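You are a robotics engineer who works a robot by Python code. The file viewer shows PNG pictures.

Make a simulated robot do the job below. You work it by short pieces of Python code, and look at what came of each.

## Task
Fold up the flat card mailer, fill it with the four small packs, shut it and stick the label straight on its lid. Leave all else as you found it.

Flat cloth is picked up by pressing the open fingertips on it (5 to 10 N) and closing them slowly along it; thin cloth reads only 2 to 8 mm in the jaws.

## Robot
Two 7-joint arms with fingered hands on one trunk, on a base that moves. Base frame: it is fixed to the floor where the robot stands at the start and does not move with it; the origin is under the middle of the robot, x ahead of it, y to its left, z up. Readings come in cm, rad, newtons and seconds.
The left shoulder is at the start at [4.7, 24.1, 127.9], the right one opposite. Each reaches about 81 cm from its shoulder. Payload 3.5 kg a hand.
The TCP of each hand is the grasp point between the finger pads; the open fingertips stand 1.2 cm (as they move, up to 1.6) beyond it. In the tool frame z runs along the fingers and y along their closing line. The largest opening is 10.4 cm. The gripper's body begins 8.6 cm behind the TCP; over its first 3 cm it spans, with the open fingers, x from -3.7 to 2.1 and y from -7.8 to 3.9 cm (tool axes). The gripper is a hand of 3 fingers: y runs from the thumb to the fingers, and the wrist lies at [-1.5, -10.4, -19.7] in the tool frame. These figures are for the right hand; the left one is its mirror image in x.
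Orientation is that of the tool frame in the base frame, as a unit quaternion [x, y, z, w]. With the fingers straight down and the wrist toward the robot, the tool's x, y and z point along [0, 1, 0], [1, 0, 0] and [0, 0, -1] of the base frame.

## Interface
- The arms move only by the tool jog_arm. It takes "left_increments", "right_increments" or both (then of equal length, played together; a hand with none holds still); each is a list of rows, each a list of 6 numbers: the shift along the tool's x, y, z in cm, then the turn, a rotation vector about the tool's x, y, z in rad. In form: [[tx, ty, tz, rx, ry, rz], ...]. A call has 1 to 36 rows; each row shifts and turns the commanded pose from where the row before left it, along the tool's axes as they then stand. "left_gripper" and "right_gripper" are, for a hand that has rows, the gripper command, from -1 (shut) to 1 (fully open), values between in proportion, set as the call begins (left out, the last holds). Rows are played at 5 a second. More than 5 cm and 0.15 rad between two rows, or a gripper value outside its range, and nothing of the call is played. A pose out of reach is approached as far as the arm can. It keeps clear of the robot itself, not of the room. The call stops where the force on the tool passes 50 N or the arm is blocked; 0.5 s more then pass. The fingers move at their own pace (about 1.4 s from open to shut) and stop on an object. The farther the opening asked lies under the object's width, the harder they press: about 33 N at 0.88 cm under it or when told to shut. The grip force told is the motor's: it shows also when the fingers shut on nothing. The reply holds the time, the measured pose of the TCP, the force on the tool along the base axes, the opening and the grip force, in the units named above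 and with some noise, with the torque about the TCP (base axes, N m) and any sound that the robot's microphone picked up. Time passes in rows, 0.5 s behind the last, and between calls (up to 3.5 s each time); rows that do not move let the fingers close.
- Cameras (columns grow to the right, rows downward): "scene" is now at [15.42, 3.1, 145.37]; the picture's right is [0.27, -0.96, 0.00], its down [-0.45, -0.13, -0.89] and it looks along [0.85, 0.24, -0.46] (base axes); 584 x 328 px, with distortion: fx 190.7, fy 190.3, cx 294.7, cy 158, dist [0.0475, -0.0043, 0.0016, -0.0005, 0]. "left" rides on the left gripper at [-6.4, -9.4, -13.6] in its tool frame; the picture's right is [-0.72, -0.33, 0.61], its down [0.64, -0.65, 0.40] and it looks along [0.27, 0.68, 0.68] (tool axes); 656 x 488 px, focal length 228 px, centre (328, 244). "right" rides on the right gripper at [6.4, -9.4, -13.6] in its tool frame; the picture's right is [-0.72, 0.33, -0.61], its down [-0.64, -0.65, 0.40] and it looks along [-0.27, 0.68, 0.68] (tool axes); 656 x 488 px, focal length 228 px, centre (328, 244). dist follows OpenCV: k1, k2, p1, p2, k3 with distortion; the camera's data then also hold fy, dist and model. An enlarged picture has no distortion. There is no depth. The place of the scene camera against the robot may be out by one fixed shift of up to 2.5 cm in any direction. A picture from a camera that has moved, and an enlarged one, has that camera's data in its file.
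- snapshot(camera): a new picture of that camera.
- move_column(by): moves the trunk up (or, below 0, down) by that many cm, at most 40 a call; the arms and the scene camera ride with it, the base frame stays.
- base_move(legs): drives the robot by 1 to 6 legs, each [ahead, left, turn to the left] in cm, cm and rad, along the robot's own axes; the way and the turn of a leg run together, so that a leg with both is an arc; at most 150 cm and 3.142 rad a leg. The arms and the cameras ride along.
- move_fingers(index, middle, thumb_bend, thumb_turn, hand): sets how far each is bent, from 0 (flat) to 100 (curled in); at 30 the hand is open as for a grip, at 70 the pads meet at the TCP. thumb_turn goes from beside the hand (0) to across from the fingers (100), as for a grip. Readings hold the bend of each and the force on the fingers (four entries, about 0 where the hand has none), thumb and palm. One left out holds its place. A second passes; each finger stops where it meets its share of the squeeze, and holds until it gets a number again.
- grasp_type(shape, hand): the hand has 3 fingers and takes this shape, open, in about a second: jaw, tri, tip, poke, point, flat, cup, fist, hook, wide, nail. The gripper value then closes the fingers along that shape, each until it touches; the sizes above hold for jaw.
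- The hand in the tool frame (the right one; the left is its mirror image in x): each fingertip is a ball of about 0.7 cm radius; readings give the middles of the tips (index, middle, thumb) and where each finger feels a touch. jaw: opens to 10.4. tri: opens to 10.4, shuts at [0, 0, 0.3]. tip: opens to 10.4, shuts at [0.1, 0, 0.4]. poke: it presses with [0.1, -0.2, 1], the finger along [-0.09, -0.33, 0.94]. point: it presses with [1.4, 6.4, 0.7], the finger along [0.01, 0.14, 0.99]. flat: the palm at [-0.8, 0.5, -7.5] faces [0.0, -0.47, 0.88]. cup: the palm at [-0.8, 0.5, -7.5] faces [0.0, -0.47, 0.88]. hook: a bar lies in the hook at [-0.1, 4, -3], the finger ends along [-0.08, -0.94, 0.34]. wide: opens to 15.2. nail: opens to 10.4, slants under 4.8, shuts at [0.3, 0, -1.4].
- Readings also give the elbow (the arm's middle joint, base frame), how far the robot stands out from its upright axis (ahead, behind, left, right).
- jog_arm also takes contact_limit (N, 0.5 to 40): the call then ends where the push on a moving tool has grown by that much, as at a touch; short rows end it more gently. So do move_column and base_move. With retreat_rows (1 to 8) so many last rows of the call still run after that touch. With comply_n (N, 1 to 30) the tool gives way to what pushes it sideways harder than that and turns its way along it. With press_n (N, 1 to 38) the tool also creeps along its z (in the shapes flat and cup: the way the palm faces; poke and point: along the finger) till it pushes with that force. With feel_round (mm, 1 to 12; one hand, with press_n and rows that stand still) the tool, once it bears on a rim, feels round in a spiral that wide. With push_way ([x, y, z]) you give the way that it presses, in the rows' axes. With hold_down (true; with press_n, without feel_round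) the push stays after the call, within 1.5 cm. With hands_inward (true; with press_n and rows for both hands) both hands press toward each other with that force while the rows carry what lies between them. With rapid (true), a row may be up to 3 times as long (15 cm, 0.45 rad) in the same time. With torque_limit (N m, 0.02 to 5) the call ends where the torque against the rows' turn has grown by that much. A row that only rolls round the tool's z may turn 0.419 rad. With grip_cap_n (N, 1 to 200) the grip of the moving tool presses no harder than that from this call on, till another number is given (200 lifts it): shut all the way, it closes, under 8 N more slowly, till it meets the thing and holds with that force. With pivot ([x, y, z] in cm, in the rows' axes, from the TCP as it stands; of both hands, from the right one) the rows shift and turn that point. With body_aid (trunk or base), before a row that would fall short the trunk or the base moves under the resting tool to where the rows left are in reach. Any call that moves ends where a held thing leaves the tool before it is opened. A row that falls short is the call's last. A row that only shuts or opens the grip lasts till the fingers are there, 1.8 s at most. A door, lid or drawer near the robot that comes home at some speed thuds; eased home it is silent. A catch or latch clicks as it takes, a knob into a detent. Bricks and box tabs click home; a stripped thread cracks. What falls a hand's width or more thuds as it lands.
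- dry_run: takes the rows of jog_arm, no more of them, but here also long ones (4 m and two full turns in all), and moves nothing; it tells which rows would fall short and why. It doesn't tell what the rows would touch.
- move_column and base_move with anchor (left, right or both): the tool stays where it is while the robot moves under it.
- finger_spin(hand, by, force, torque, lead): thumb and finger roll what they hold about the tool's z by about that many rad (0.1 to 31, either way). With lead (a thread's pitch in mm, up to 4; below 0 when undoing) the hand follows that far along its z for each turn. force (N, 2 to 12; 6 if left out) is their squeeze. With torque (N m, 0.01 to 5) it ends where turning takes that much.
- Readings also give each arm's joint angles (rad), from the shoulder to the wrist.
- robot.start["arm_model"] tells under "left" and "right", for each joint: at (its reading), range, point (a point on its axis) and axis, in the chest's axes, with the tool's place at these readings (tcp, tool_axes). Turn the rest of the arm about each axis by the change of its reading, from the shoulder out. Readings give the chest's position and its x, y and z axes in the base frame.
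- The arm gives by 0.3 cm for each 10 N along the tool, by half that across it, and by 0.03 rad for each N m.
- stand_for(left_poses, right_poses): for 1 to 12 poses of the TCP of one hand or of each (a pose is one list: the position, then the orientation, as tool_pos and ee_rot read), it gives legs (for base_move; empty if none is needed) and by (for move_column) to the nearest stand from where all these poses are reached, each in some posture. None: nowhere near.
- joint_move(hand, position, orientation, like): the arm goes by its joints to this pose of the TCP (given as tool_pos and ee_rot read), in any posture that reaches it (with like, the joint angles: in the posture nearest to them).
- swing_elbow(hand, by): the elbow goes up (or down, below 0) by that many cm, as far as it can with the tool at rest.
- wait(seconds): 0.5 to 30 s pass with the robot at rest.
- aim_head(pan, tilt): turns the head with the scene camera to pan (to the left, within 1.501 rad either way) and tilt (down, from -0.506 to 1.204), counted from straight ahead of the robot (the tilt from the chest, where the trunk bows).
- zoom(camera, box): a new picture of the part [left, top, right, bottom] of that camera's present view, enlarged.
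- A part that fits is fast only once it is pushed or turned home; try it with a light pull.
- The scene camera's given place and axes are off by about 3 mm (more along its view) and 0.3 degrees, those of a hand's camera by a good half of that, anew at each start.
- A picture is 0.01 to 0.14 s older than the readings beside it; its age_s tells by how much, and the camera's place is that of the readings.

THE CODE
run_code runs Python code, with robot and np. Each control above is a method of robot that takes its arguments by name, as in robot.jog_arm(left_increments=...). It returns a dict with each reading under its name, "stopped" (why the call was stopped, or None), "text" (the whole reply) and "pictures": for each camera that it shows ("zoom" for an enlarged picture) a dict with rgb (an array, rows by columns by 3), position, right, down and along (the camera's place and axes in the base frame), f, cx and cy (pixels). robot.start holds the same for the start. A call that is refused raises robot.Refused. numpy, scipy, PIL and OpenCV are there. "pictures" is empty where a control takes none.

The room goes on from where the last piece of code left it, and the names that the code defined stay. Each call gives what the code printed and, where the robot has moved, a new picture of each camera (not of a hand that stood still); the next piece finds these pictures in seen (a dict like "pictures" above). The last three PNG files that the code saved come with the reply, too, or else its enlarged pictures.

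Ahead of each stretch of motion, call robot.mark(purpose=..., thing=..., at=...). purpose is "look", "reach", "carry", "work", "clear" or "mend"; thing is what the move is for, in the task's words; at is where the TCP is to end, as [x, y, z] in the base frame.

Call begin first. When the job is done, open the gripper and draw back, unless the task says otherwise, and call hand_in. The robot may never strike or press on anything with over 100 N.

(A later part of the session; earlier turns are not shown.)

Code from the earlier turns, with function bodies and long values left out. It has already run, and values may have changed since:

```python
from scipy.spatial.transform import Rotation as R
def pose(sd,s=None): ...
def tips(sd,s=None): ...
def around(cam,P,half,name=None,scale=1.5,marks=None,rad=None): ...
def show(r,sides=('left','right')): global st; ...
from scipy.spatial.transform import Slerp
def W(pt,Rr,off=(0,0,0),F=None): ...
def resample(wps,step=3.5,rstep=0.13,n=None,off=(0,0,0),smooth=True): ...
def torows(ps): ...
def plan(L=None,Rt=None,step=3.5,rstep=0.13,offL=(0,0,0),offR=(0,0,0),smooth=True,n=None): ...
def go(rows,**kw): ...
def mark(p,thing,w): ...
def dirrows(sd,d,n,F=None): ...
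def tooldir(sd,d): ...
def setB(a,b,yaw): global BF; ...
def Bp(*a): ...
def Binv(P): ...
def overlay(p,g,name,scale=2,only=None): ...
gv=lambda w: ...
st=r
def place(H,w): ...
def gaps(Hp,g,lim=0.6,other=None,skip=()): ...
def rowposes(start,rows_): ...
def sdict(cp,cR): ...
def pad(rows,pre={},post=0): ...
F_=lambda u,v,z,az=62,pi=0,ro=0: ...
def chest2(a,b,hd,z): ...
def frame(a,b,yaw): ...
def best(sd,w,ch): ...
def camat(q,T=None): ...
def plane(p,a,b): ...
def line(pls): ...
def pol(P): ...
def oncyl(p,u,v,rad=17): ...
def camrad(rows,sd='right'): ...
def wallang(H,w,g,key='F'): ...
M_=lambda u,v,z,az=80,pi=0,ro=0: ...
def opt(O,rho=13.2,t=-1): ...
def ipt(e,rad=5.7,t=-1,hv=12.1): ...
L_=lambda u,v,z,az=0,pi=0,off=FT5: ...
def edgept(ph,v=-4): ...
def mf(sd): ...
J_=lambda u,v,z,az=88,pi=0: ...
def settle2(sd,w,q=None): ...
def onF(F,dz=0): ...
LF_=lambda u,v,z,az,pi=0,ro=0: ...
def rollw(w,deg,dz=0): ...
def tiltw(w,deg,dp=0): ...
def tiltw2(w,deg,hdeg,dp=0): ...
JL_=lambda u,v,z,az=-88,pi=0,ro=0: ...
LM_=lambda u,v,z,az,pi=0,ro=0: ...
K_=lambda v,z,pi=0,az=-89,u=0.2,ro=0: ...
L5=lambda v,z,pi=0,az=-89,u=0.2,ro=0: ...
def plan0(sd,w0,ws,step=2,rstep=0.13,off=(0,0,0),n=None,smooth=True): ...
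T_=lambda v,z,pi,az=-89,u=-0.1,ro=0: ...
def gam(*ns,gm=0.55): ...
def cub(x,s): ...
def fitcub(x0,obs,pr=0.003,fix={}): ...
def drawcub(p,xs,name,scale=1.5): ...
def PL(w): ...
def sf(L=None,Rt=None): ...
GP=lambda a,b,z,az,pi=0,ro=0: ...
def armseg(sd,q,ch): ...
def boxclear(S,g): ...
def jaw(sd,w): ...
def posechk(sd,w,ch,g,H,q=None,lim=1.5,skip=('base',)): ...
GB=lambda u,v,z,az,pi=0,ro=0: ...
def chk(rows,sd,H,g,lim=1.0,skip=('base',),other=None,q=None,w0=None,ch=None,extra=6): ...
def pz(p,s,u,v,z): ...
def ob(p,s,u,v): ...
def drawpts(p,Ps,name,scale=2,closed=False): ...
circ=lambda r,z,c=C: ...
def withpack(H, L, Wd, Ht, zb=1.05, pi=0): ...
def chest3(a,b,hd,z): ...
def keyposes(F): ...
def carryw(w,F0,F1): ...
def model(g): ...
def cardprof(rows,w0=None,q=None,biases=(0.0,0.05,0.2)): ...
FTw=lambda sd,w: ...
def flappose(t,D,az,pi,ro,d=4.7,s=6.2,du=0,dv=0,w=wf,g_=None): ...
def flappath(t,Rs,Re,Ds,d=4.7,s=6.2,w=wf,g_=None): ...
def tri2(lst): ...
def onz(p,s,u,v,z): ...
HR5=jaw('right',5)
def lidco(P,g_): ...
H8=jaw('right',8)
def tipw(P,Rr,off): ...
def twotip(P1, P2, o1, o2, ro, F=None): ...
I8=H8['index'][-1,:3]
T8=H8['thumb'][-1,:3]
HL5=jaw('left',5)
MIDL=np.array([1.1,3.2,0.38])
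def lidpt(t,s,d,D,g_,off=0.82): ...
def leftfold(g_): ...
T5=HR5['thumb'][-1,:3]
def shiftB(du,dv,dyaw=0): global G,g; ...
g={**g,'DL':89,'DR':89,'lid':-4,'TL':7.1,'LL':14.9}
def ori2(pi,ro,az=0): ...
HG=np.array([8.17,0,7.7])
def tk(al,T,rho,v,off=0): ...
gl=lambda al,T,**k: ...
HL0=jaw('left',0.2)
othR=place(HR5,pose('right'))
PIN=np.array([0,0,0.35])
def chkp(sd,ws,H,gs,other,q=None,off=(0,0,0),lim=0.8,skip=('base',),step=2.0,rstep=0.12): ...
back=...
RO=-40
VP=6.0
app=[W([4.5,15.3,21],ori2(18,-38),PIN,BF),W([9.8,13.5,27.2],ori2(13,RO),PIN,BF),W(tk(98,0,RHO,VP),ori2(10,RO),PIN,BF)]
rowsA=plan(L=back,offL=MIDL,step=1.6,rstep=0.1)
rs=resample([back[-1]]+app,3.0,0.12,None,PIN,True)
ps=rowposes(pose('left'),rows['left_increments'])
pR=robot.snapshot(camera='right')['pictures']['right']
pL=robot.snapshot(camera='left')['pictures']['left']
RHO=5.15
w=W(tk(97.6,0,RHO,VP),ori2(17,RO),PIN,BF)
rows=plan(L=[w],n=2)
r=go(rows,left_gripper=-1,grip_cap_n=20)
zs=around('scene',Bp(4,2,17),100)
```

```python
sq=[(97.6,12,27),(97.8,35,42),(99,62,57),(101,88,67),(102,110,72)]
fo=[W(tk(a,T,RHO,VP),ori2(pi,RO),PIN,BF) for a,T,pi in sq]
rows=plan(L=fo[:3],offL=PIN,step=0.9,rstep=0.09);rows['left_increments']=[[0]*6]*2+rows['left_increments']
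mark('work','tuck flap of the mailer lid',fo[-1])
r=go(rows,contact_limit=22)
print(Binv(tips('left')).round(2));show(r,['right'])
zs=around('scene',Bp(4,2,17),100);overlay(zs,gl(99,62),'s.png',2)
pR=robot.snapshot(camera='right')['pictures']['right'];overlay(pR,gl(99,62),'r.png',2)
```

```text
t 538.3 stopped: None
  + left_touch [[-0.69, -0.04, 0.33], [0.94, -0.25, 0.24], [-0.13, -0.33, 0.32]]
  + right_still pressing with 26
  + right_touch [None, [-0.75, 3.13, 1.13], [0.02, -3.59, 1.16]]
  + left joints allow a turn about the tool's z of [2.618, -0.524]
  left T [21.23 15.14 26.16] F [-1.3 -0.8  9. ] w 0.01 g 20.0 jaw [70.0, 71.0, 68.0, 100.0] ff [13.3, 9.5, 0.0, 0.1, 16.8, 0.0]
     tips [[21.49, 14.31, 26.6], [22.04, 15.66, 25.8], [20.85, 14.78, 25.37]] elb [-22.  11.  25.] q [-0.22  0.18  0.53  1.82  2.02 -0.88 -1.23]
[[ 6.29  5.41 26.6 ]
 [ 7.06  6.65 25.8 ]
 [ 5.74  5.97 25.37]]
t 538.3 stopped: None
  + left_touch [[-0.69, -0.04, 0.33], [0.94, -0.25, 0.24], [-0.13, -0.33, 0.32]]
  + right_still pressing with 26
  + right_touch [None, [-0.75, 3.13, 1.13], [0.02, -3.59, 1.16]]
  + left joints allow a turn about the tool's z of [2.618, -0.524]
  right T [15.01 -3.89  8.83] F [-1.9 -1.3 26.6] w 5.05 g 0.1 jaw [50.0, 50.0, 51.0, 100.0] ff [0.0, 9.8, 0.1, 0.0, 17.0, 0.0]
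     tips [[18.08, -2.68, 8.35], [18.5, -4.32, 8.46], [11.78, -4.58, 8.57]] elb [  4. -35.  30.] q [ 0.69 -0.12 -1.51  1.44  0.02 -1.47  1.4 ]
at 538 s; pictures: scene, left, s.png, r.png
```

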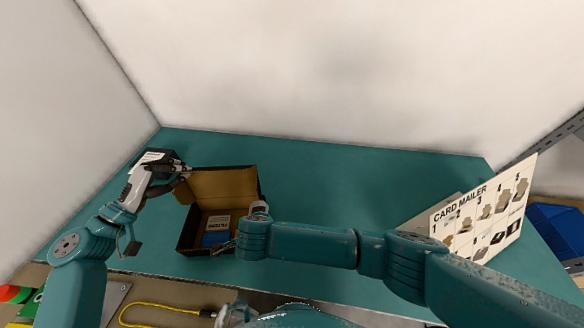

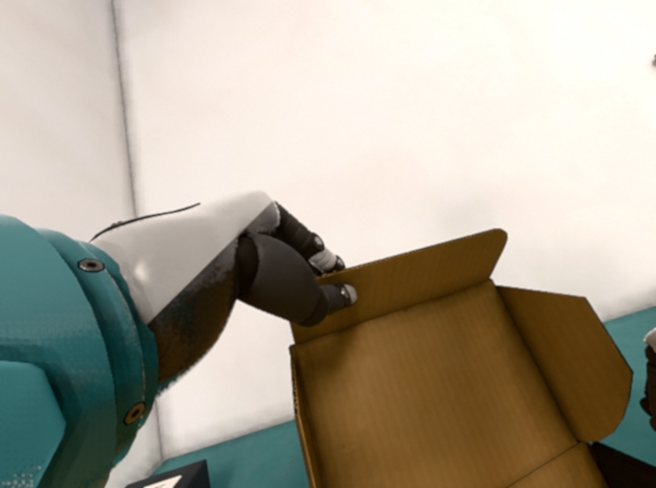

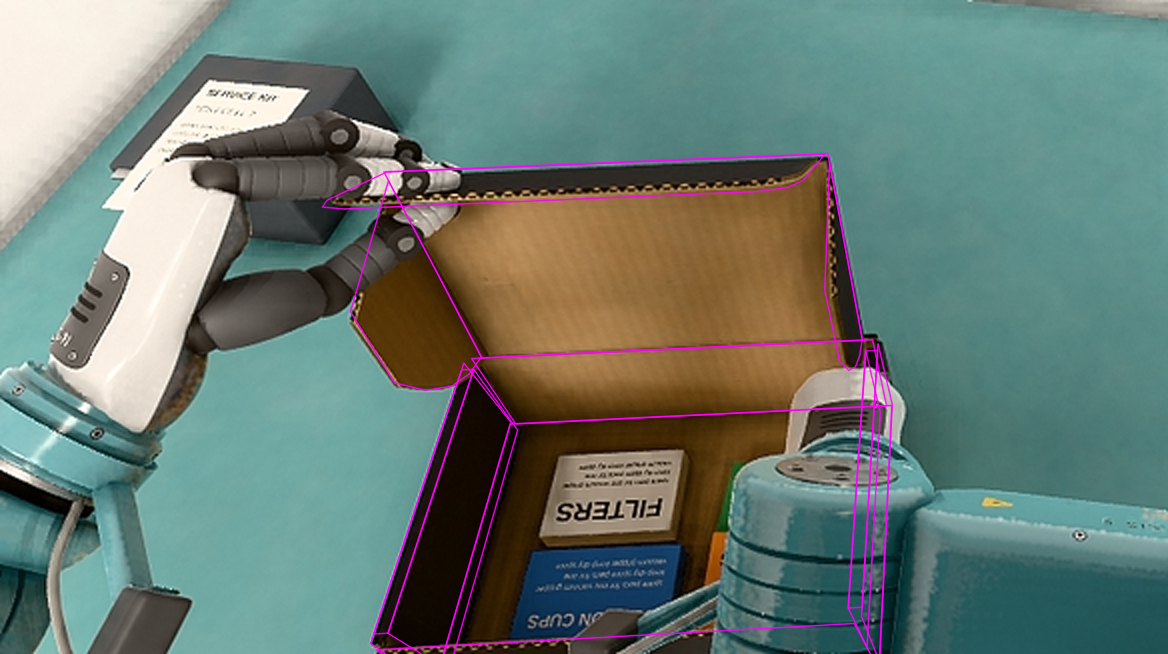

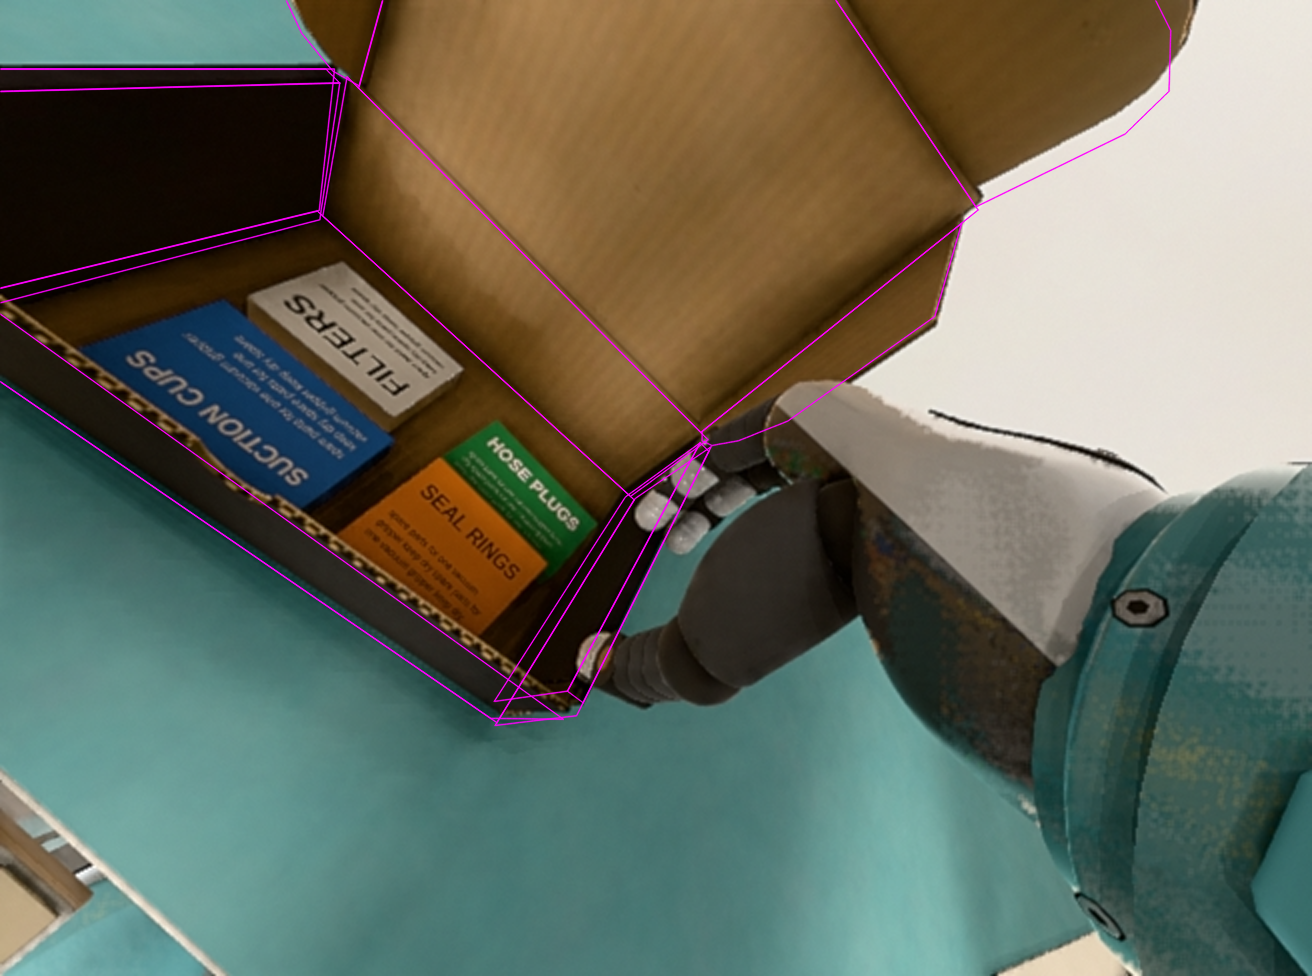

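```python
sq2=[(100.5,86,69),(102,112,77)]
fo2=[W(tk(a,T,RHO,VP),ori2(pi,RO),PIN,BF) for a,T,pi in sq2]
rows=plan(L=fo2,offL=PIN,step=0.9,rstep=0.09)
o=chk(rows,'left',HL0,gl(102,112),0.8,('base','tuck'),othR);camrad(rows,'left')
d=robot.dry_run(**rows)['text'];print(d)
if d.startswith('every'):
    r=go(rows,contact_limit=12,grip_cap_n=10)
    print(Binv(tips('left')).round(2));show(r,['right'])
    zs=around('scene',Bp(4,2,17),100);overlay(zs,gl(102,112),'s.png',2)
    pR=robot.snapshot(camera='right')['pictures']['right'];overlay(pR,gl(102,112),'r.png',2)
```

```text
left rows 6 card 99.0 armbox 6.0 margin 0.30 err -0.0 end [ 0.13 -0.1   0.95  1.36  1.92 -1.55 -1.69] [-12.   5.  24.]
cam radius min 40.6, z min 15.0
every row is in reach
left fingertips at the last pose, as now bent (base frame): [[91.9, 44.8, 101.4], [93.1, 45.8, 100.9], [91.8, 45.3, 100.1]]
t 540.7 stopped: None
  + left_touch [[-0.59, -0.29, 0.44], [1.59, 0.58, 1.13], [0.04, -0.72, -0.27]]
  + right_still pressing with 26
  + right_touch [None, [-0.63, 3.07, 1.22], [0.03, -3.68, 1.22]]
  + left joints allow a turn about the tool's z of [1.745, -1.92]
  left T [20.95 14.96 21.67] F [ 1.  -2.3 11.7] w 0.01 g 10.4 jaw [71.0, 67.0, 68.0, 100.0] ff [4.5, 16.9, 0.1, 0.0, 10.0, 0.0]
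     tips [[20.86, 14.1, 21.89], [22.26, 15.74, 22.27], [21.19, 15.06, 20.55]] elb [-17.  10.  23.] q [-0.06  0.1   0.59  1.37  2.29 -1.3  -1.84]
[[ 5.64  5.3  21.89]
 [ 7.28  6.69 22.27]
 [ 6.12  6.19 20.55]]
t 540.7 stopped: None
  + left_touch [[-0.59, -0.29, 0.44], [1.59, 0.58, 1.13], [0.04, -0.72, -0.27]]
  + right_still pressing with 26
  + right_touch [None, [-0.63, 3.07, 1.22], [0.03, -3.68, 1.22]]
  + left joints allow a turn about the tool's z of [1.745, -1.92]
  right T [15.04 -3.92  8.82] F [-1.2 -0.4 26.2] w 5.04 g 0.1 jaw [50.0, 51.0, 50.0, 100.0] ff [0.1, 11.4, 0.0, 0.0, 14.3, 0.1]
     tips [[18.1, -2.71, 8.33], [18.37, -4.35, 8.44], [11.8, -4.61, 8.57]] elb [  4. -35.  30.] q [ 0.69 -0.12 -1.51  1.44  0.02 -1.47  1.4 ]
at 541 s; pictures: scene, left, s.png, r.png
```

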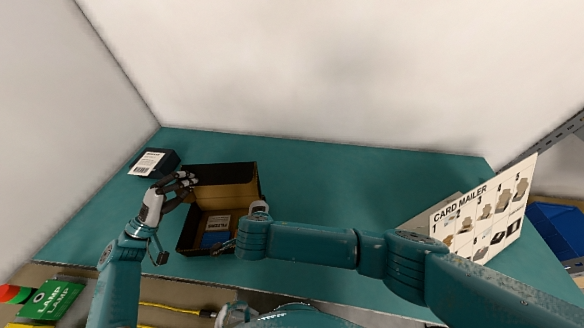

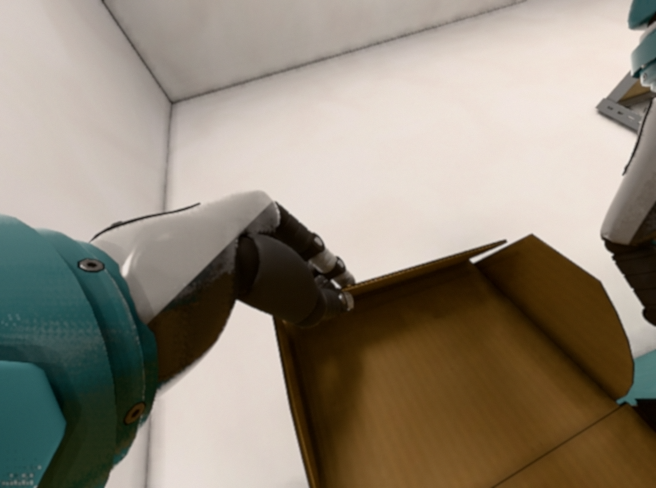

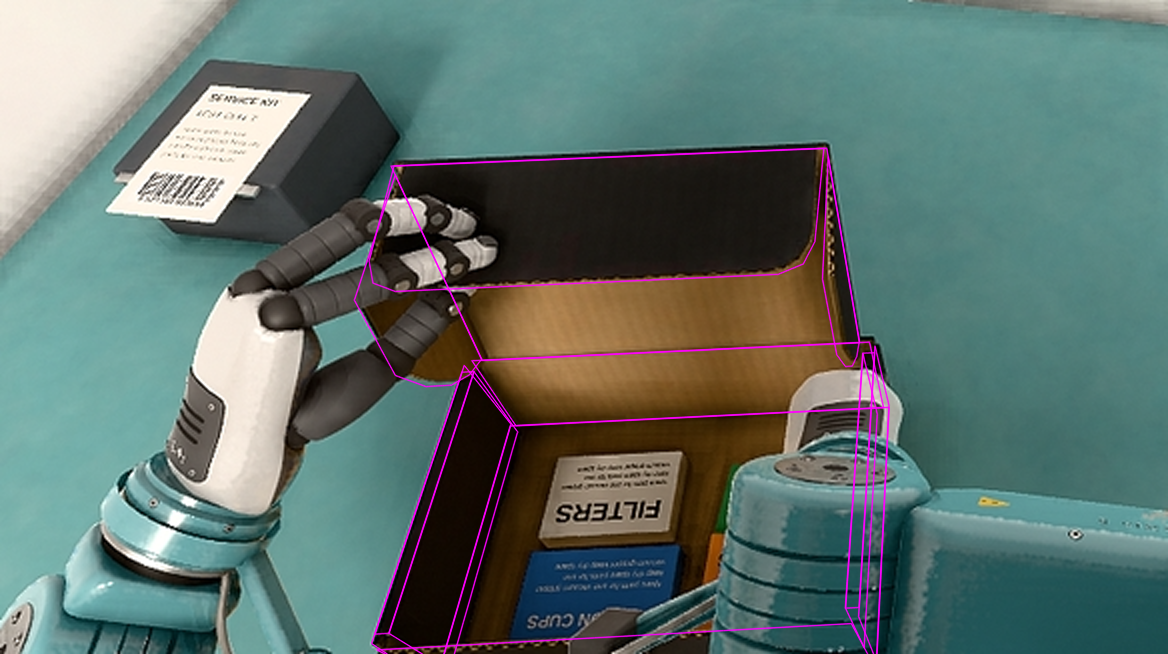

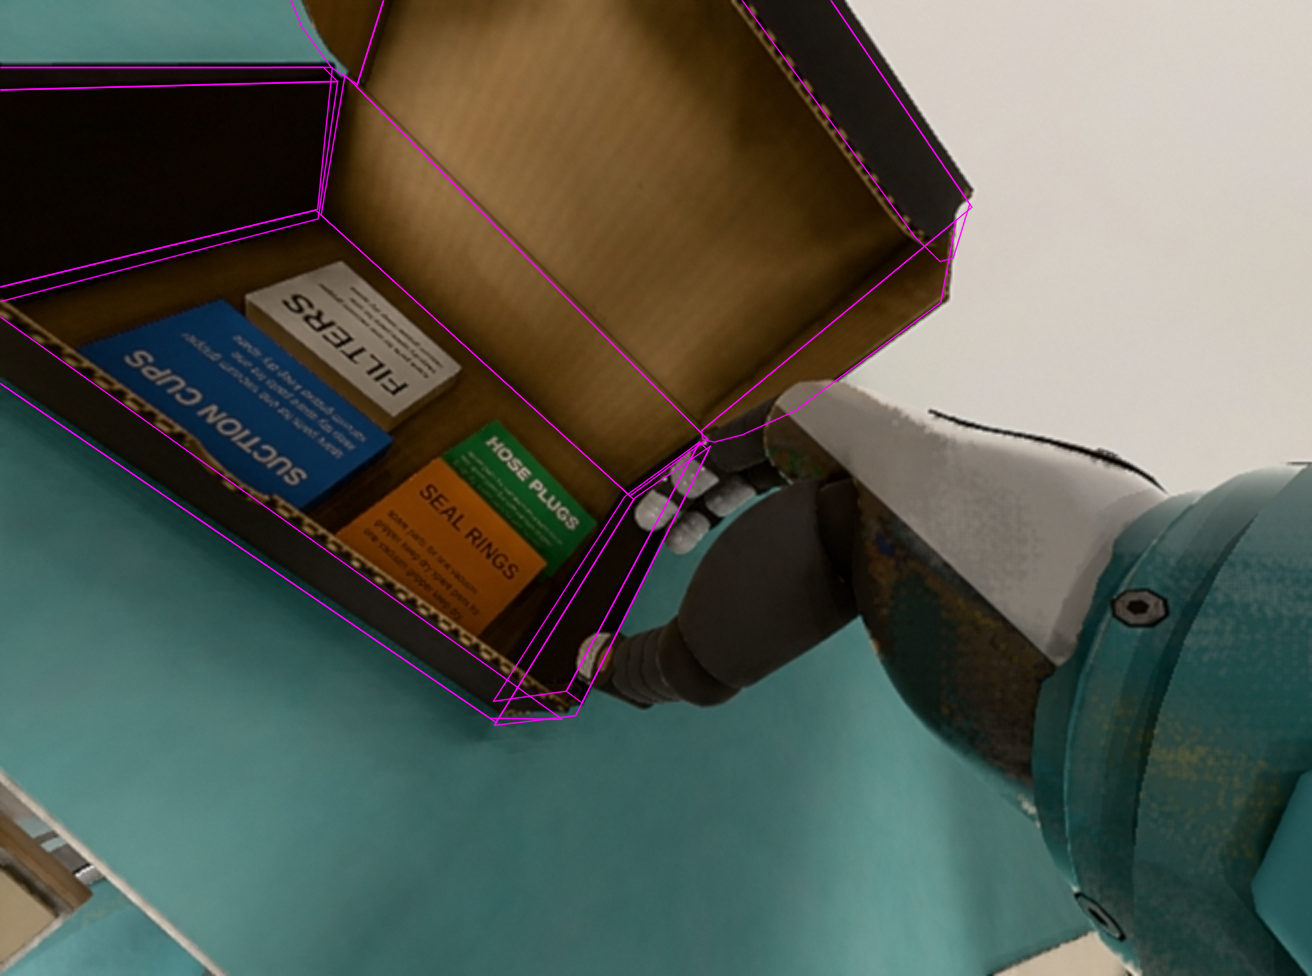

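```python
print([k for k in st if 'left' in k])
def crease_m(sd,al):
    p,Rr=pose(sd);F=BF[1].inv().apply(st[sd+'_wrist_force']);Tq=BF[1].inv().apply(st[[k for k in st if k.startswith(sd) and 'torque' in k][0]])
    P=Binv(p);C=tk(al,0,0,0)
    print('F',F.round(1),'T',Tq.round(2),'about crease',(Tq+np.cross((P-C)/100,F))[1].round(3),'about hinge',(Tq+np.cross((P-HG)/100,F))[1].round(3))
crease_m('left',102)
zl=around('left',Bp(8,-5,20),150);overlay(zl,gl(102,108),'l.png',2)
print(robot.start['left_wrist_force'],[ (k,robot.start[k]) for k in robot.start if 'torque' in k])
```

```text
['left_tool_pos', 'left_ee_rot', 'left_wrist_force', 'left_torque', 'left_gripper_width', 'left_grasp_force', 'left_shape', 'left_bend', 'left_finger forces', 'left_fingertips', 'left_touch', 'left_joint angles', 'left_elbow', "left joints allow a turn about the tool's z of", 'trunk travel left (down, up)']
F [ 0.6 -2.4 11.7] T [-0.01 -0.41 -0.09] about crease 0.22 about hinge -0.049
[0.2, 0.6, -0.8] [('left_torque', [0.0, 0.01, 0.0]), ('right_torque', [0.0, 0.03, 0.01])]
at 541 s; pictures: l.png
```

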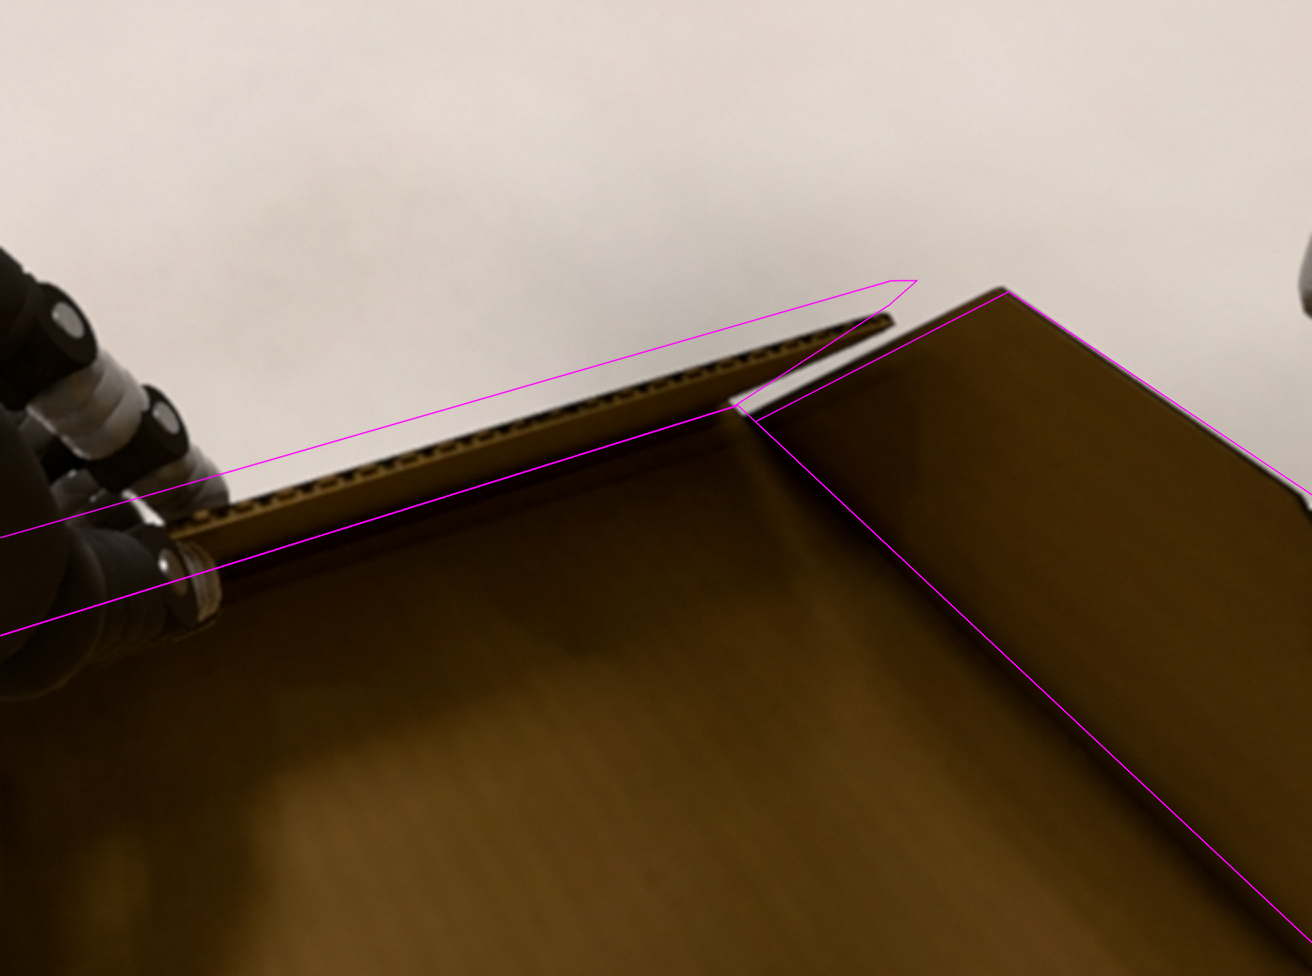

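```python
wH,x=twotip([3.1,-12.0,8.5],[-6.3,-12.0,8.55],I8,T8,30)
othH=place(H8,wH)
WC=6.8;HLC=jaw('left',WC);TH=HLC['thumb'][-1,:3];print(TH,HLC['index'][-1],HLC['middle'][-1])
def thw(al,T,rho,v,az,pi,ro,off=0.88): return W(tk(al,T,rho,v,off),ori2(pi,ro,0)*R.from_euler('z',-az,degrees=True),TH,BF)
seq=[(97,58,4.6,1.4,8),(85,60,4.6,0.95,4),(70,61,4.6,0.92,-2),(55,63,4.6,0.9,-8),(44,69,4.6,0.88,-6),(38,85,4.4,0.88,4),(34,103,4.2,0.88,13),(26,103,4.1,0.88,16),(20,102,4.0,0.88,17)]
for az,ro,v in ((0,-10,1),(-25,-10,1.5),(-35,-15,2),(-25,-20,1.5)):
    print('az',az,'roll',ro)
    ws=[thw(a,T,rho,v,az,pi,ro,off) for a,T,rho,off,pi in seq]
    rel=[W(tk(101,88,5.6,6.3,-0.3),ori2(66,-40),PIN,BF),W(tk(99,55,7.8,6,-1.0),ori2(42,-33),PIN,BF),W([6.5,4,30.5],ori2(20,-20)*R.from_euler('z',-az/2,degrees=True),PIN,BF)]
    q=chkp('left',[pose('left')]+rel+ws[:1],HLC,[],othH)
    q=chkp('left',ws,HLC,[gl(a,T) for a,T,_,_,_ in seq[1:]],othH,q=q,off=TH,lim=0.7)
```

```text
[-0.   -4.17  0.23] [-0.6   4.07  0.3   0.7 ] [1.1  4.1  0.41 0.7 ]
az 0 roll -10
  rows 13 margin 0.14 err 0.01 end [ 0.31  0.68 -0.19  2.15  0.51 -1.41  0.66] elbow [-9. 24. 32.]
  rows 14 margin 0.15 err 0.01 end [-0.55  0.51 -0.12  2.2  -0.11 -0.62  0.76] elbow [-30.  19.  30.]
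     [ 7.2  1.  25.9] [('thumb', 'tuck', 0.2)]
     [ 2.8  1.  23.4] [('thumb', 'tuck', 0.2)]
     [-0.9  1.  19.8] [('thumb', 'tuck', 0.1)]
     [-2.9  1.  16.7] [('thumb', 'tuck', 0.1), ('index', 'lid', 0.4), ('middle', 'lid', 0.1)]
     [-3.1  1.  14.8] [('thumb', 'tuck', 0.1), ('index', 'lid', 0.5), ('middle', 'lid', 0.2)]
     [-2.5  1.  13.6] [('thumb', 'tuck', 0.1)]
     [-3.1  1.  11.8] [('thumb', 'tuck', 0.1), ('index', 'lid', 0.6), ('middle', 'lid', 0.3)]
     [-3.3  1.  10.4] [('thumb', 'tuck', 0.1), ('index', 'lid', 0.1), ('middle', 'lid', -0.2)]
az -25 roll -10
  rows 13 margin 0.20 err 0.01 end [ 0.35  0.89 -0.28  2.08  0.88 -1.1   0.3 ] elbow [-10.  28.  36.]
  rows 14 margin 0.22 err 0.01 end [-0.49  0.82 -0.25  2.15  0.07 -0.4   0.57] elbow [-26.  26.  34.]
     [ 6.8 -0.2 26.1] [('thumb', 'tuck', 0.2)]
     [ 2.5 -0.2 23.7] [('thumb', 'tuck', 0.2)]
     [-1.2 -0.2 20.2] [('thumb', 'tuck', 0.1)]
     [-3.3 -0.2 17. ] [('thumb', 'tuck', 0.1), ('index', 'lid', 0.2), ('middle', 'lid', 0.4)]
     [-3.5 -0.2 15.1] [('thumb', 'tuck', 0.1), ('index', 'lid', 0.2), ('middle', 'lid', 0.4)]
     [-3.  -0.2 13.8] [('thumb', 'tuck', 0.1), ('index', 'lid', 0.6)]
     [-3.5 -0.2 12. ] [('thumb', 'tuck', 0.1), ('index', 'lid', 0.3), ('middle', 'lid', 0.6)]
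     [-3.8 -0.2 10.6] [('thumb', 'tuck', 0.1), ('index', 'lid', -0.0), ('middle', 'lid', 0.1)]
az -35 roll -15
  rows 13 margin 0.23 err 0.01 end [ 0.32  0.95 -0.25  2.    1.16 -0.96  0.02] elbow [-11.  29.  37.]
  rows 14 margin 0.30 err 0.01 end [-0.46  0.98 -0.31  2.08  0.34 -0.17  0.35] elbow [-24.  29.  37.]
     [ 6.5 -0.2 26.4] [('thumb', 'tuck', 0.2)]
     [ 2.1 -0.2 24.1] [('thumb', 'tuck', 0.2)]
     [-1.6 -0.2 20.5] [('thumb', 'tuck', 0.1)]
     [-3.6 -0.2 17.4] [('thumb', 'tuck', 0.1), ('index', 'lid', 0.2), ('middle', 'lid', 0.5)]
     [-3.9 -0.2 15.3] [('thumb', 'tuck', 0.1), ('index', 'lid', 0.2), ('middle', 'lid', 0.5)]
     [-3.4 -0.2 14. ] [('thumb', 'tuck', 0.1), ('index', 'lid', 0.5)]
     [-4.  -0.2 12.2] [('thumb', 'tuck', 0.1), ('index', 'lid', 0.3), ('middle', 'lid', 0.6)]
     [-4.2 -0.2 10.8] [('thumb', 'tuck', 0.1), ('index', 'lid', 0.0), ('middle', 'lid', 0.3)]
az -25 roll -20
  rows 13 margin 0.20 err 0.01 end [ 0.25  0.9  -0.18  2.02  1.09 -0.95  0.2 ] elbow [-11.  29.  36.]
  rows 14 margin 0.29 err 0.01 end [-0.51  0.9  -0.23  2.06  0.4  -0.15  0.4 ] elbow [-26.  28.  36.]
     [ 6.8 -0.1 26.4] [('thumb', 'tuck', 0.2)]
     [ 2.5 -0.1 24. ] [('thumb', 'tuck', 0.2)]
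     [-1.2 -0.1 20.4] [('thumb', 'tuck', 0.1)]
     [-3.2 -0.1 17.3] [('thumb', 'tuck', 0.1), ('middle', 'lid', 0.7)]
     [-3.5 -0.1 15.3] [('thumb', 'tuck', 0.1)]
     [-3.  -0.1 14.1] [('thumb', 'tuck', 0.1)]
     [-3.6 -0.1 12.3] [('thumb', 'tuck', 0.1)]
     [-3.9 -0.1 10.8] [('thumb', 'tuck', 0.1), ('index', 'lid', 0.5), ('middle', 'lid', 0.5)]
at 541 s; pictures: none, as the robot has not moved
```

```python
gnow=gl(102,111)
I5=HR5['index'][-1,:3]
w5,x=twotip([0.6,-12.15,9.5],[-5.8,-12.15,9.55],I5,T5,28)
p,Rr=pose('right')
w1=(p+BF[1].apply([0,-0.3,1.0]),Slerp([0,1],R.concatenate([Rr,w5[1]]))([0.1])[0])
rows=plan(Rt=[w1,w5],step=0.8,rstep=0.11)
rows['right_increments']=dirrows('right',[0,-0.2,0.9],1,BF)+rows['right_increments']
othL=place(HL0,pose('left'))
o=chk(rows,'right',HR5,gnow,0.2,('base',),othL)
mark('reach','right wall of the mailer',wH)
r=go(rows)
print(Binv(tips('right')).round(2));show(r,['left'])
```

```text
right rows 7 card 13.9 armbox 15.1 margin 0.19 err -0.0 end [-0.02 -0.22 -0.69  1.7  -0.25 -1.03  0.81] [-14. -35.  25.]
t 543.2 stopped: None
  + left_touch [[-0.33, -0.28, 0.51], [1.82, 0.73, 1.26], [0.03, -0.77, -0.41]]
  + right joints allow a turn about the tool's z of [0.873, -6.283]
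  right T [15.59 -5.35  9.32] F [-0.2 -0.2 -0.1] w 4.98 g 0.0 jaw [50.0, 50.0, 51.0, 100.0] ff [0.0, 0.0, 0.0, 0.0, 0.0, 0.2]
     tips [[18.76, -4.38, 9.02], [18.93, -5.86, 8.35], [12.28, -5.51, 9.21]] elb [  3. -44.  28.] q [ 0.59  0.16 -1.42  1.68 -0.01 -1.12  1.69]
[[  0.59 -12.6    9.02]
 [  0.52 -14.09   8.35]
 [ -5.99 -12.67   9.21]]
t 543.2 stopped: None
  + left_touch [[-0.33, -0.28, 0.51], [1.82, 0.73, 1.26], [0.03, -0.77, -0.41]]
  + right joints allow a turn about the tool's z of [0.873, -6.283]
  left T [21.   14.96 21.56] F [ 1.3 -2.8 11.7] w 0.01 g 10.2 jaw [71.0, 66.0, 68.0, 100.0] ff [3.4, 18.2, 0.0, 0.0, 10.2, 0.0]
     tips [[21.16, 14.37, 21.76], [22.33, 15.95, 22.09], [21.12, 15.0, 20.4]] elb [-18.   9.  23.] q [-0.06  0.1   0.58  1.36  2.29 -1.3  -1.84]
at 543 s; pictures: scene, right
```

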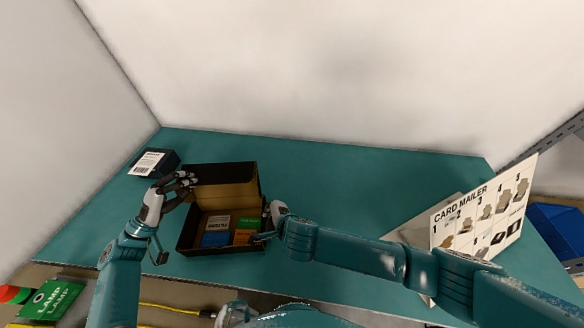

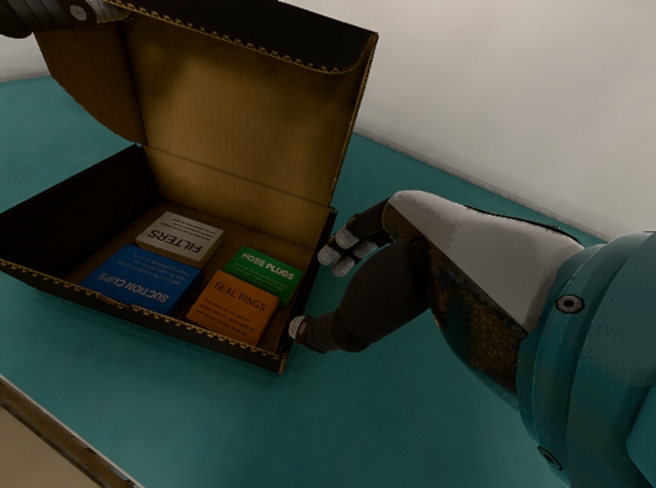

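```python
zr=around('right',Bp(0,-12,8),110);overlay(zr,gnow,'r.png',2)
zs=around('scene',Bp(2,0,10),90);overlay(zs,gnow,'s.png',2)
```

```text
at 543 s; pictures: r.png, s.png
```

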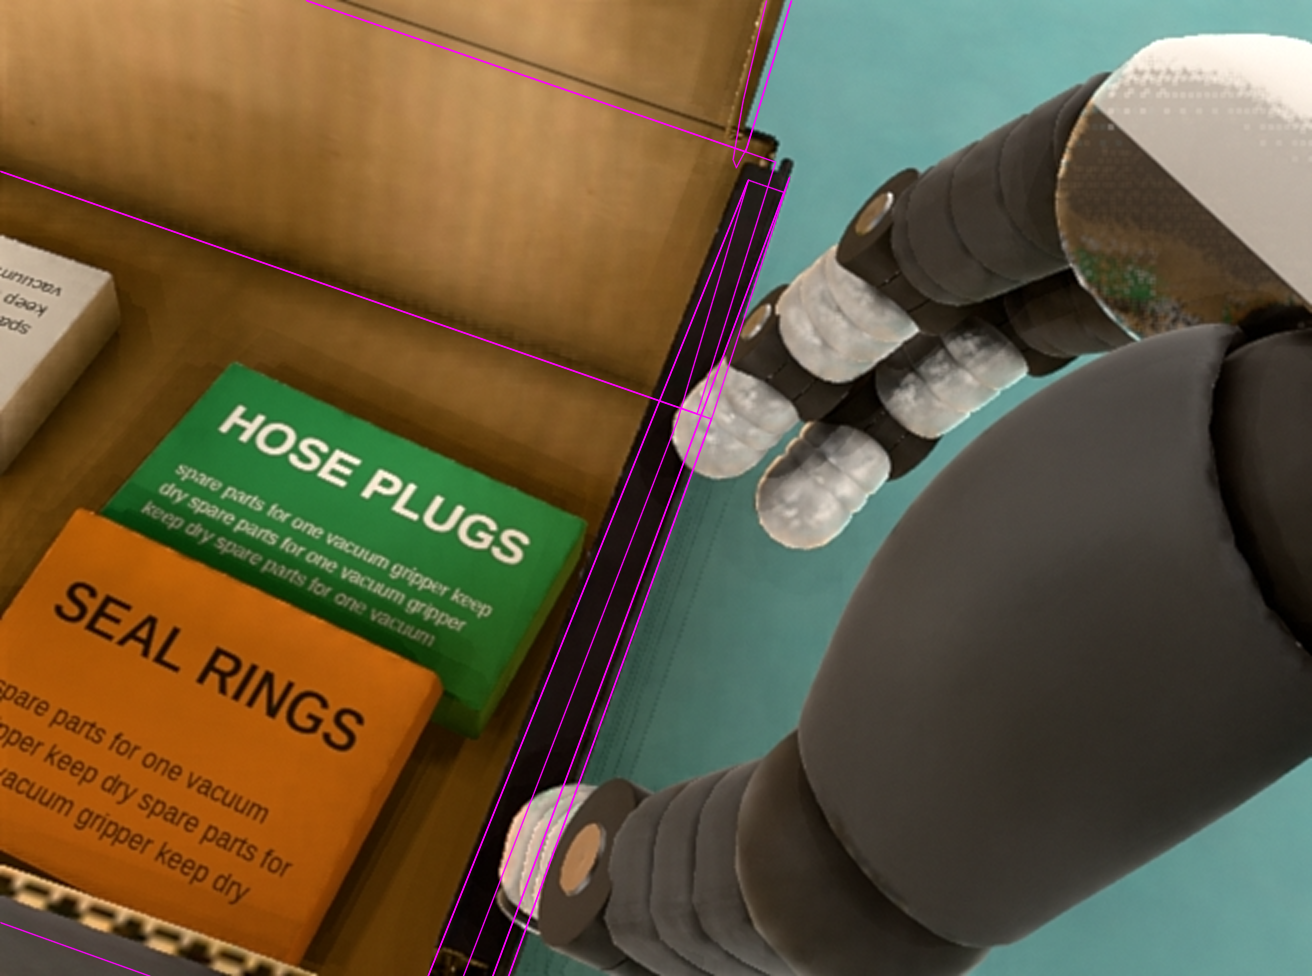

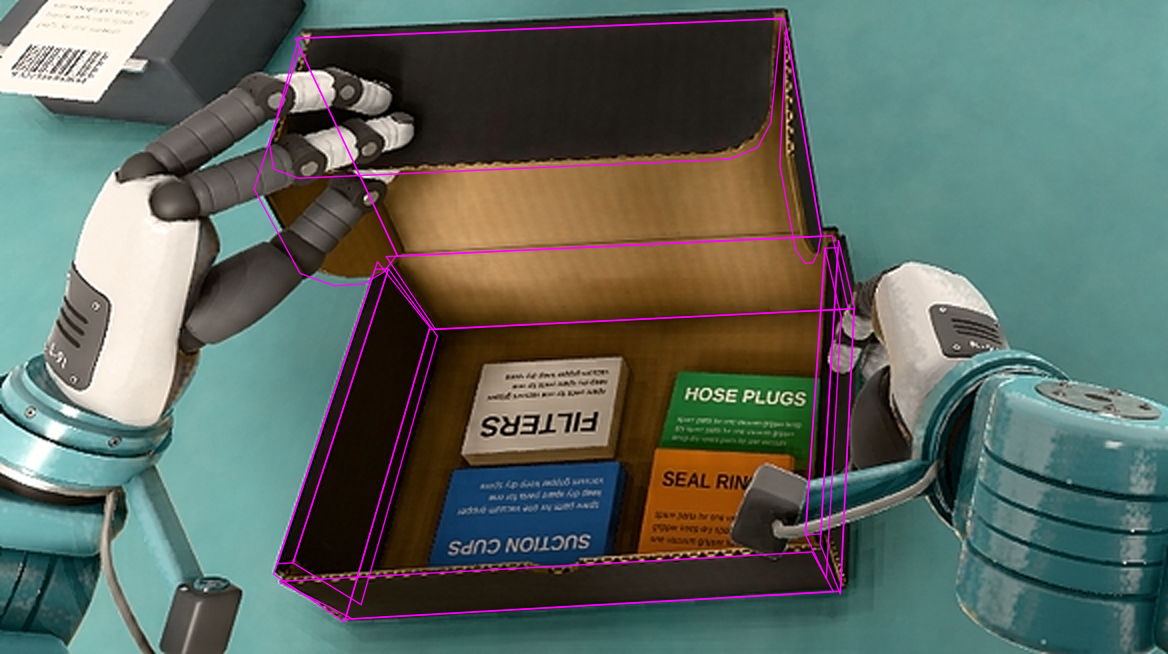

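```python
wH,x=twotip([3.0,-11.97,8.85],[-6.4,-11.97,8.95],I8,T8,30)
rows=plan(Rt=[wH],n=3)
r=go(rows,right_gripper=gv(8))
T_=Binv(tips('right'));print(T_.round(2))
dv=-11.98-(T_[0,1]+T_[2,1])/2
p,Rr=pose('right')
rows={'right_increments':dirrows('right',[0,dv,-0.2],1,BF)+[[0]*6]+dirrows('right',[0,-0.2,0],2,BF)+[[0]*6]*4}
mark('work','hold the mailer down by its right wall',wH)
r=go(rows,press_n=22,push_way=tooldir('right',[0,0,-1]),hold_down=True)
print(Binv(tips('right')).round(2))
p,Rr=pose('right')
for k in range(3):
    if st['right_touch'][k]: print(Binv(p+Rr.apply(st['right_touch'][k])).round(2))
zr=around('right',Bp(0,-12,9),130);overlay(zr,gnow,'r.png',2)
```

```text
t 544.1 stopped: None
  + left_touch [[-0.42, -0.23, 0.57], [1.85, 0.76, 1.33], [-0.03, -0.88, -0.41]]
  + right joints allow a turn about the tool's z of [0.873, -2.793]
  right T [16.41 -4.36  9.02] F [-0.1 -0.9  0.2] w 8.12 g 0.1 jaw [39.0, 39.0, 39.0, 99.0] ff [0.0, 0.1, 0.0, 0.0, 0.2, 0.0]
     tips [[21.01, -3.17, 8.75], [21.18, -4.62, 7.97], [11.62, -4.68, 8.89]] elb [  3. -44.  28.] q [ 0.61  0.16 -1.43  1.62 -0.02 -1.02  1.72]
[[  3.   -11.76   8.75]
 [  2.94 -13.22   7.97]
 [ -6.5  -11.75   8.89]]
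t 546.2 stopped: None
  + left_mean force [0.3, -1.91, 11.31]
  + left_touch [[-0.45, -0.28, 0.51], [1.74, 0.69, 1.26], [0.08, -0.77, -0.38]]
  + right_mean force [-6.67, -0.32, 22.21]
  + right_still pressing with 22
  + right_touch [[0.31, 5.16, 1.02], None, [-0.34, -5.24, 0.93]]
  + right joints allow a turn about the tool's z of [0.873, -2.443]
  right T [16.58 -4.5   8.48] F [-6.  -2.3 21.9] w 8.18 g 7.8 jaw [40.0, 39.0, 38.0, 98.0] ff [17.6, 0.1, 0.0, 0.1, 7.9, 0.0]
     tips [[21.13, -3.28, 8.5], [21.37, -4.73, 7.54], [11.57, -4.75, 8.32]] elb [  2. -44.  28.] q [ 0.58  0.17 -1.42  1.61 -0.07 -0.96  1.73]
[[  3.1  -11.9    8.5 ]
 [  3.11 -13.36   7.54]
 [ -6.57 -11.8    8.32]]
[  3.61 -11.89   7.74]
[ -6.81 -11.85   7.54]
at 546 s; pictures: scene, right, r.png
```

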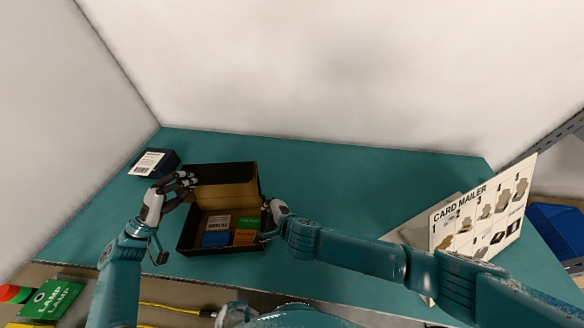

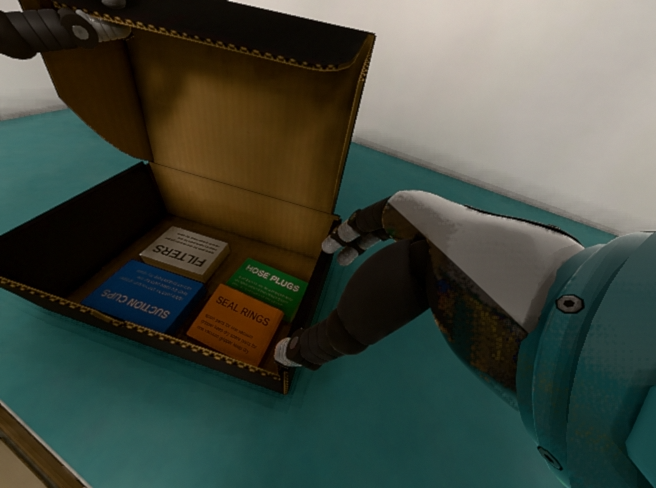

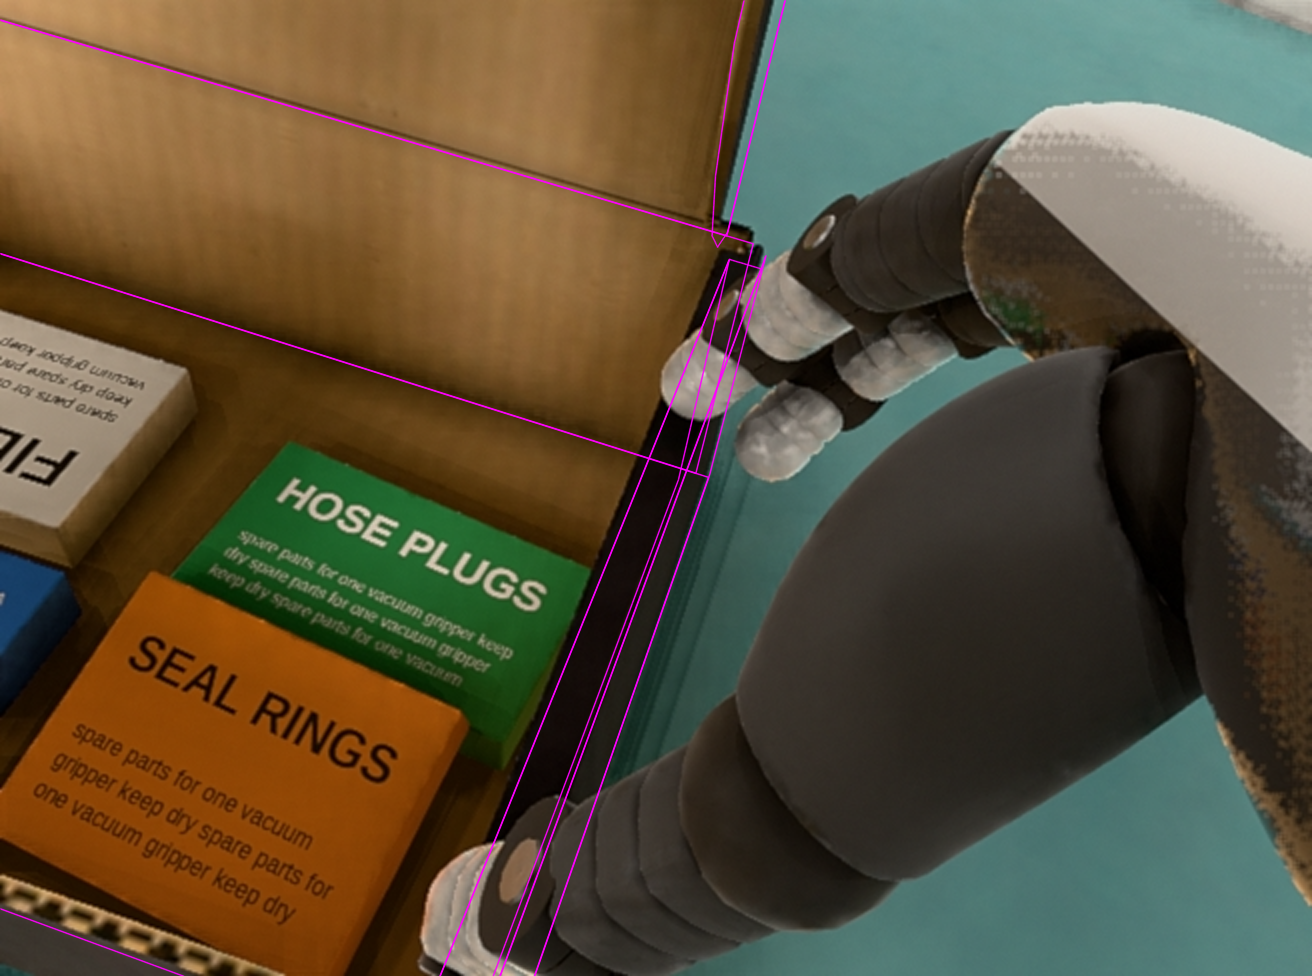

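```python
othH=place(H8,pose('right'))
AZ,RO2,VC=-25,-12,1.5
O=lambda pi,ro,az:ori2(pi,ro,0)*R.from_euler('z',-az,degrees=True)
p,Rr=pose('left');print('thumb when open',Binv(p+Rr.apply(TH)),gaps(place(HLC,(p,Rr)),gl(100,66),1.0,None,('base',)))
rel=[W([3.3,6.0,19.4],O(60,-36,-5),TH,BF),W([1.9,4.6,24.0],O(40,-28,-12),TH,BF),W([3.0,3.0,28.6],O(22,-20,-19),TH,BF),W([6.0,1.8,29.3],O(12,-14,-24),TH,BF),W(tk(98,56,4.7,VC,1.7),O(8,RO2,AZ),TH,BF)]
rows=plan(L=rel,offL=TH,step=2.2,rstep=0.12)
o=chk(rows,'left',HLC,gl(98.5,56),0.7,('base',),othH);camrad(rows,'left')
print(robot.dry_run(**rows)['text'])
```

```text
thumb when open [ 5.02  6.01 17.41] [('index', 'tuck', -0.8), ('middle', 'tuck', -0.6)]
left rows 11 card 99.0 armbox 8.4 margin 0.20 err -0.0 end [ 0.44  1.02 -0.44  2.05  0.96 -0.96  0.38] [-9. 31. 39.]
   0 [20.5 14.8 22.1] [('index', 'tuck', -0.7), ('middle', 'tuck', -0.8)]
   1 [20.2 14.6 22.9] [('index', 'tuck', -0.6), ('middle', 'tuck', 0.0)]
   2 [20.  14.1 24. ] [('index', 'tuck', 0.3)]
cam radius min 37.2, z min 17.6
every row is in reach
left fingertips at the last pose, as now bent (base frame): [[96.7, 37.7, 107.0], [98.4, 38.8, 106.7], [96.1, 39.0, 106.8]]
at 546 s; pictures: scene
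```

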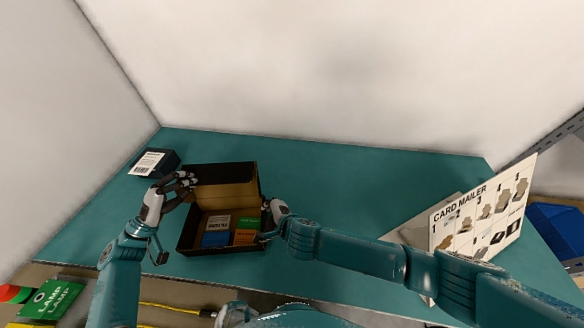

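```python
rows['left_increments']=[[0]*6]*2+rows['left_increments']
mark('reach','lid and tuck flap of the mailer',rel[-1])
r=go(rows,left_gripper=gv(WC))
print(Binv(tips('left')).round(2));show(r,['right'])
gg=gl(98.5,56)
zs=around('scene',Bp(4,2,17),100);overlay(zs,gg,'s.png',2)
pR=robot.snapshot(camera='right')['pictures']['right'];overlay(pR,gg,'r.png',2)
pL=robot.snapshot(camera='left')['pictures']['left'];overlay(pL,gg,'l.png',2)
```

```text
t 551.5 stopped: None
  + right_still pressing with 22
  + right_touch [[0.26, 4.93, 1.15], None, [-0.1, -5.21, 0.88]]
  + left joints allow a turn about the tool's z of [3.316, -1.222]
  left T [27.93  9.99 27.33] F [-0.6  0.2  0.6] w 6.91 g 0.0 jaw [44.0, 44.0, 43.0, 99.0] ff [0.0, 0.1, 0.1, 0.1, 0.0, 0.1]
     tips [[31.73, 8.36, 27.71], [32.22, 9.91, 27.62], [24.02, 11.11, 26.16]] elb [-9. 26. 33.] q [ 0.33  0.75 -0.16  2.02  0.9  -1.2   0.18]
[[15.44 -2.12 27.71]
 [16.18 -0.66 27.62]
 [ 8.28  1.84 26.16]]
t 551.5 stopped: None
  + right_still pressing with 22
  + right_touch [[0.26, 4.93, 1.15], None, [-0.1, -5.21, 0.88]]
  + left joints allow a turn about the tool's z of [3.316, -1.222]
  right T [16.86 -4.6   8.52] F [-4.1 -5.1 22.1] w 8.28 g 6.5 jaw [41.0, 40.0, 37.0, 97.0] ff [16.8, 0.1, 0.0, 0.0, 6.1, 0.0]
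     tips [[21.27, -3.36, 8.55], [21.51, -4.88, 7.64], [11.73, -4.75, 8.41]] elb [  2. -45.  28.] q [ 0.58  0.17 -1.42  1.61 -0.07 -0.97  1.73]
at 552 s; pictures: scene, left, s.png, r.png, l.png
```

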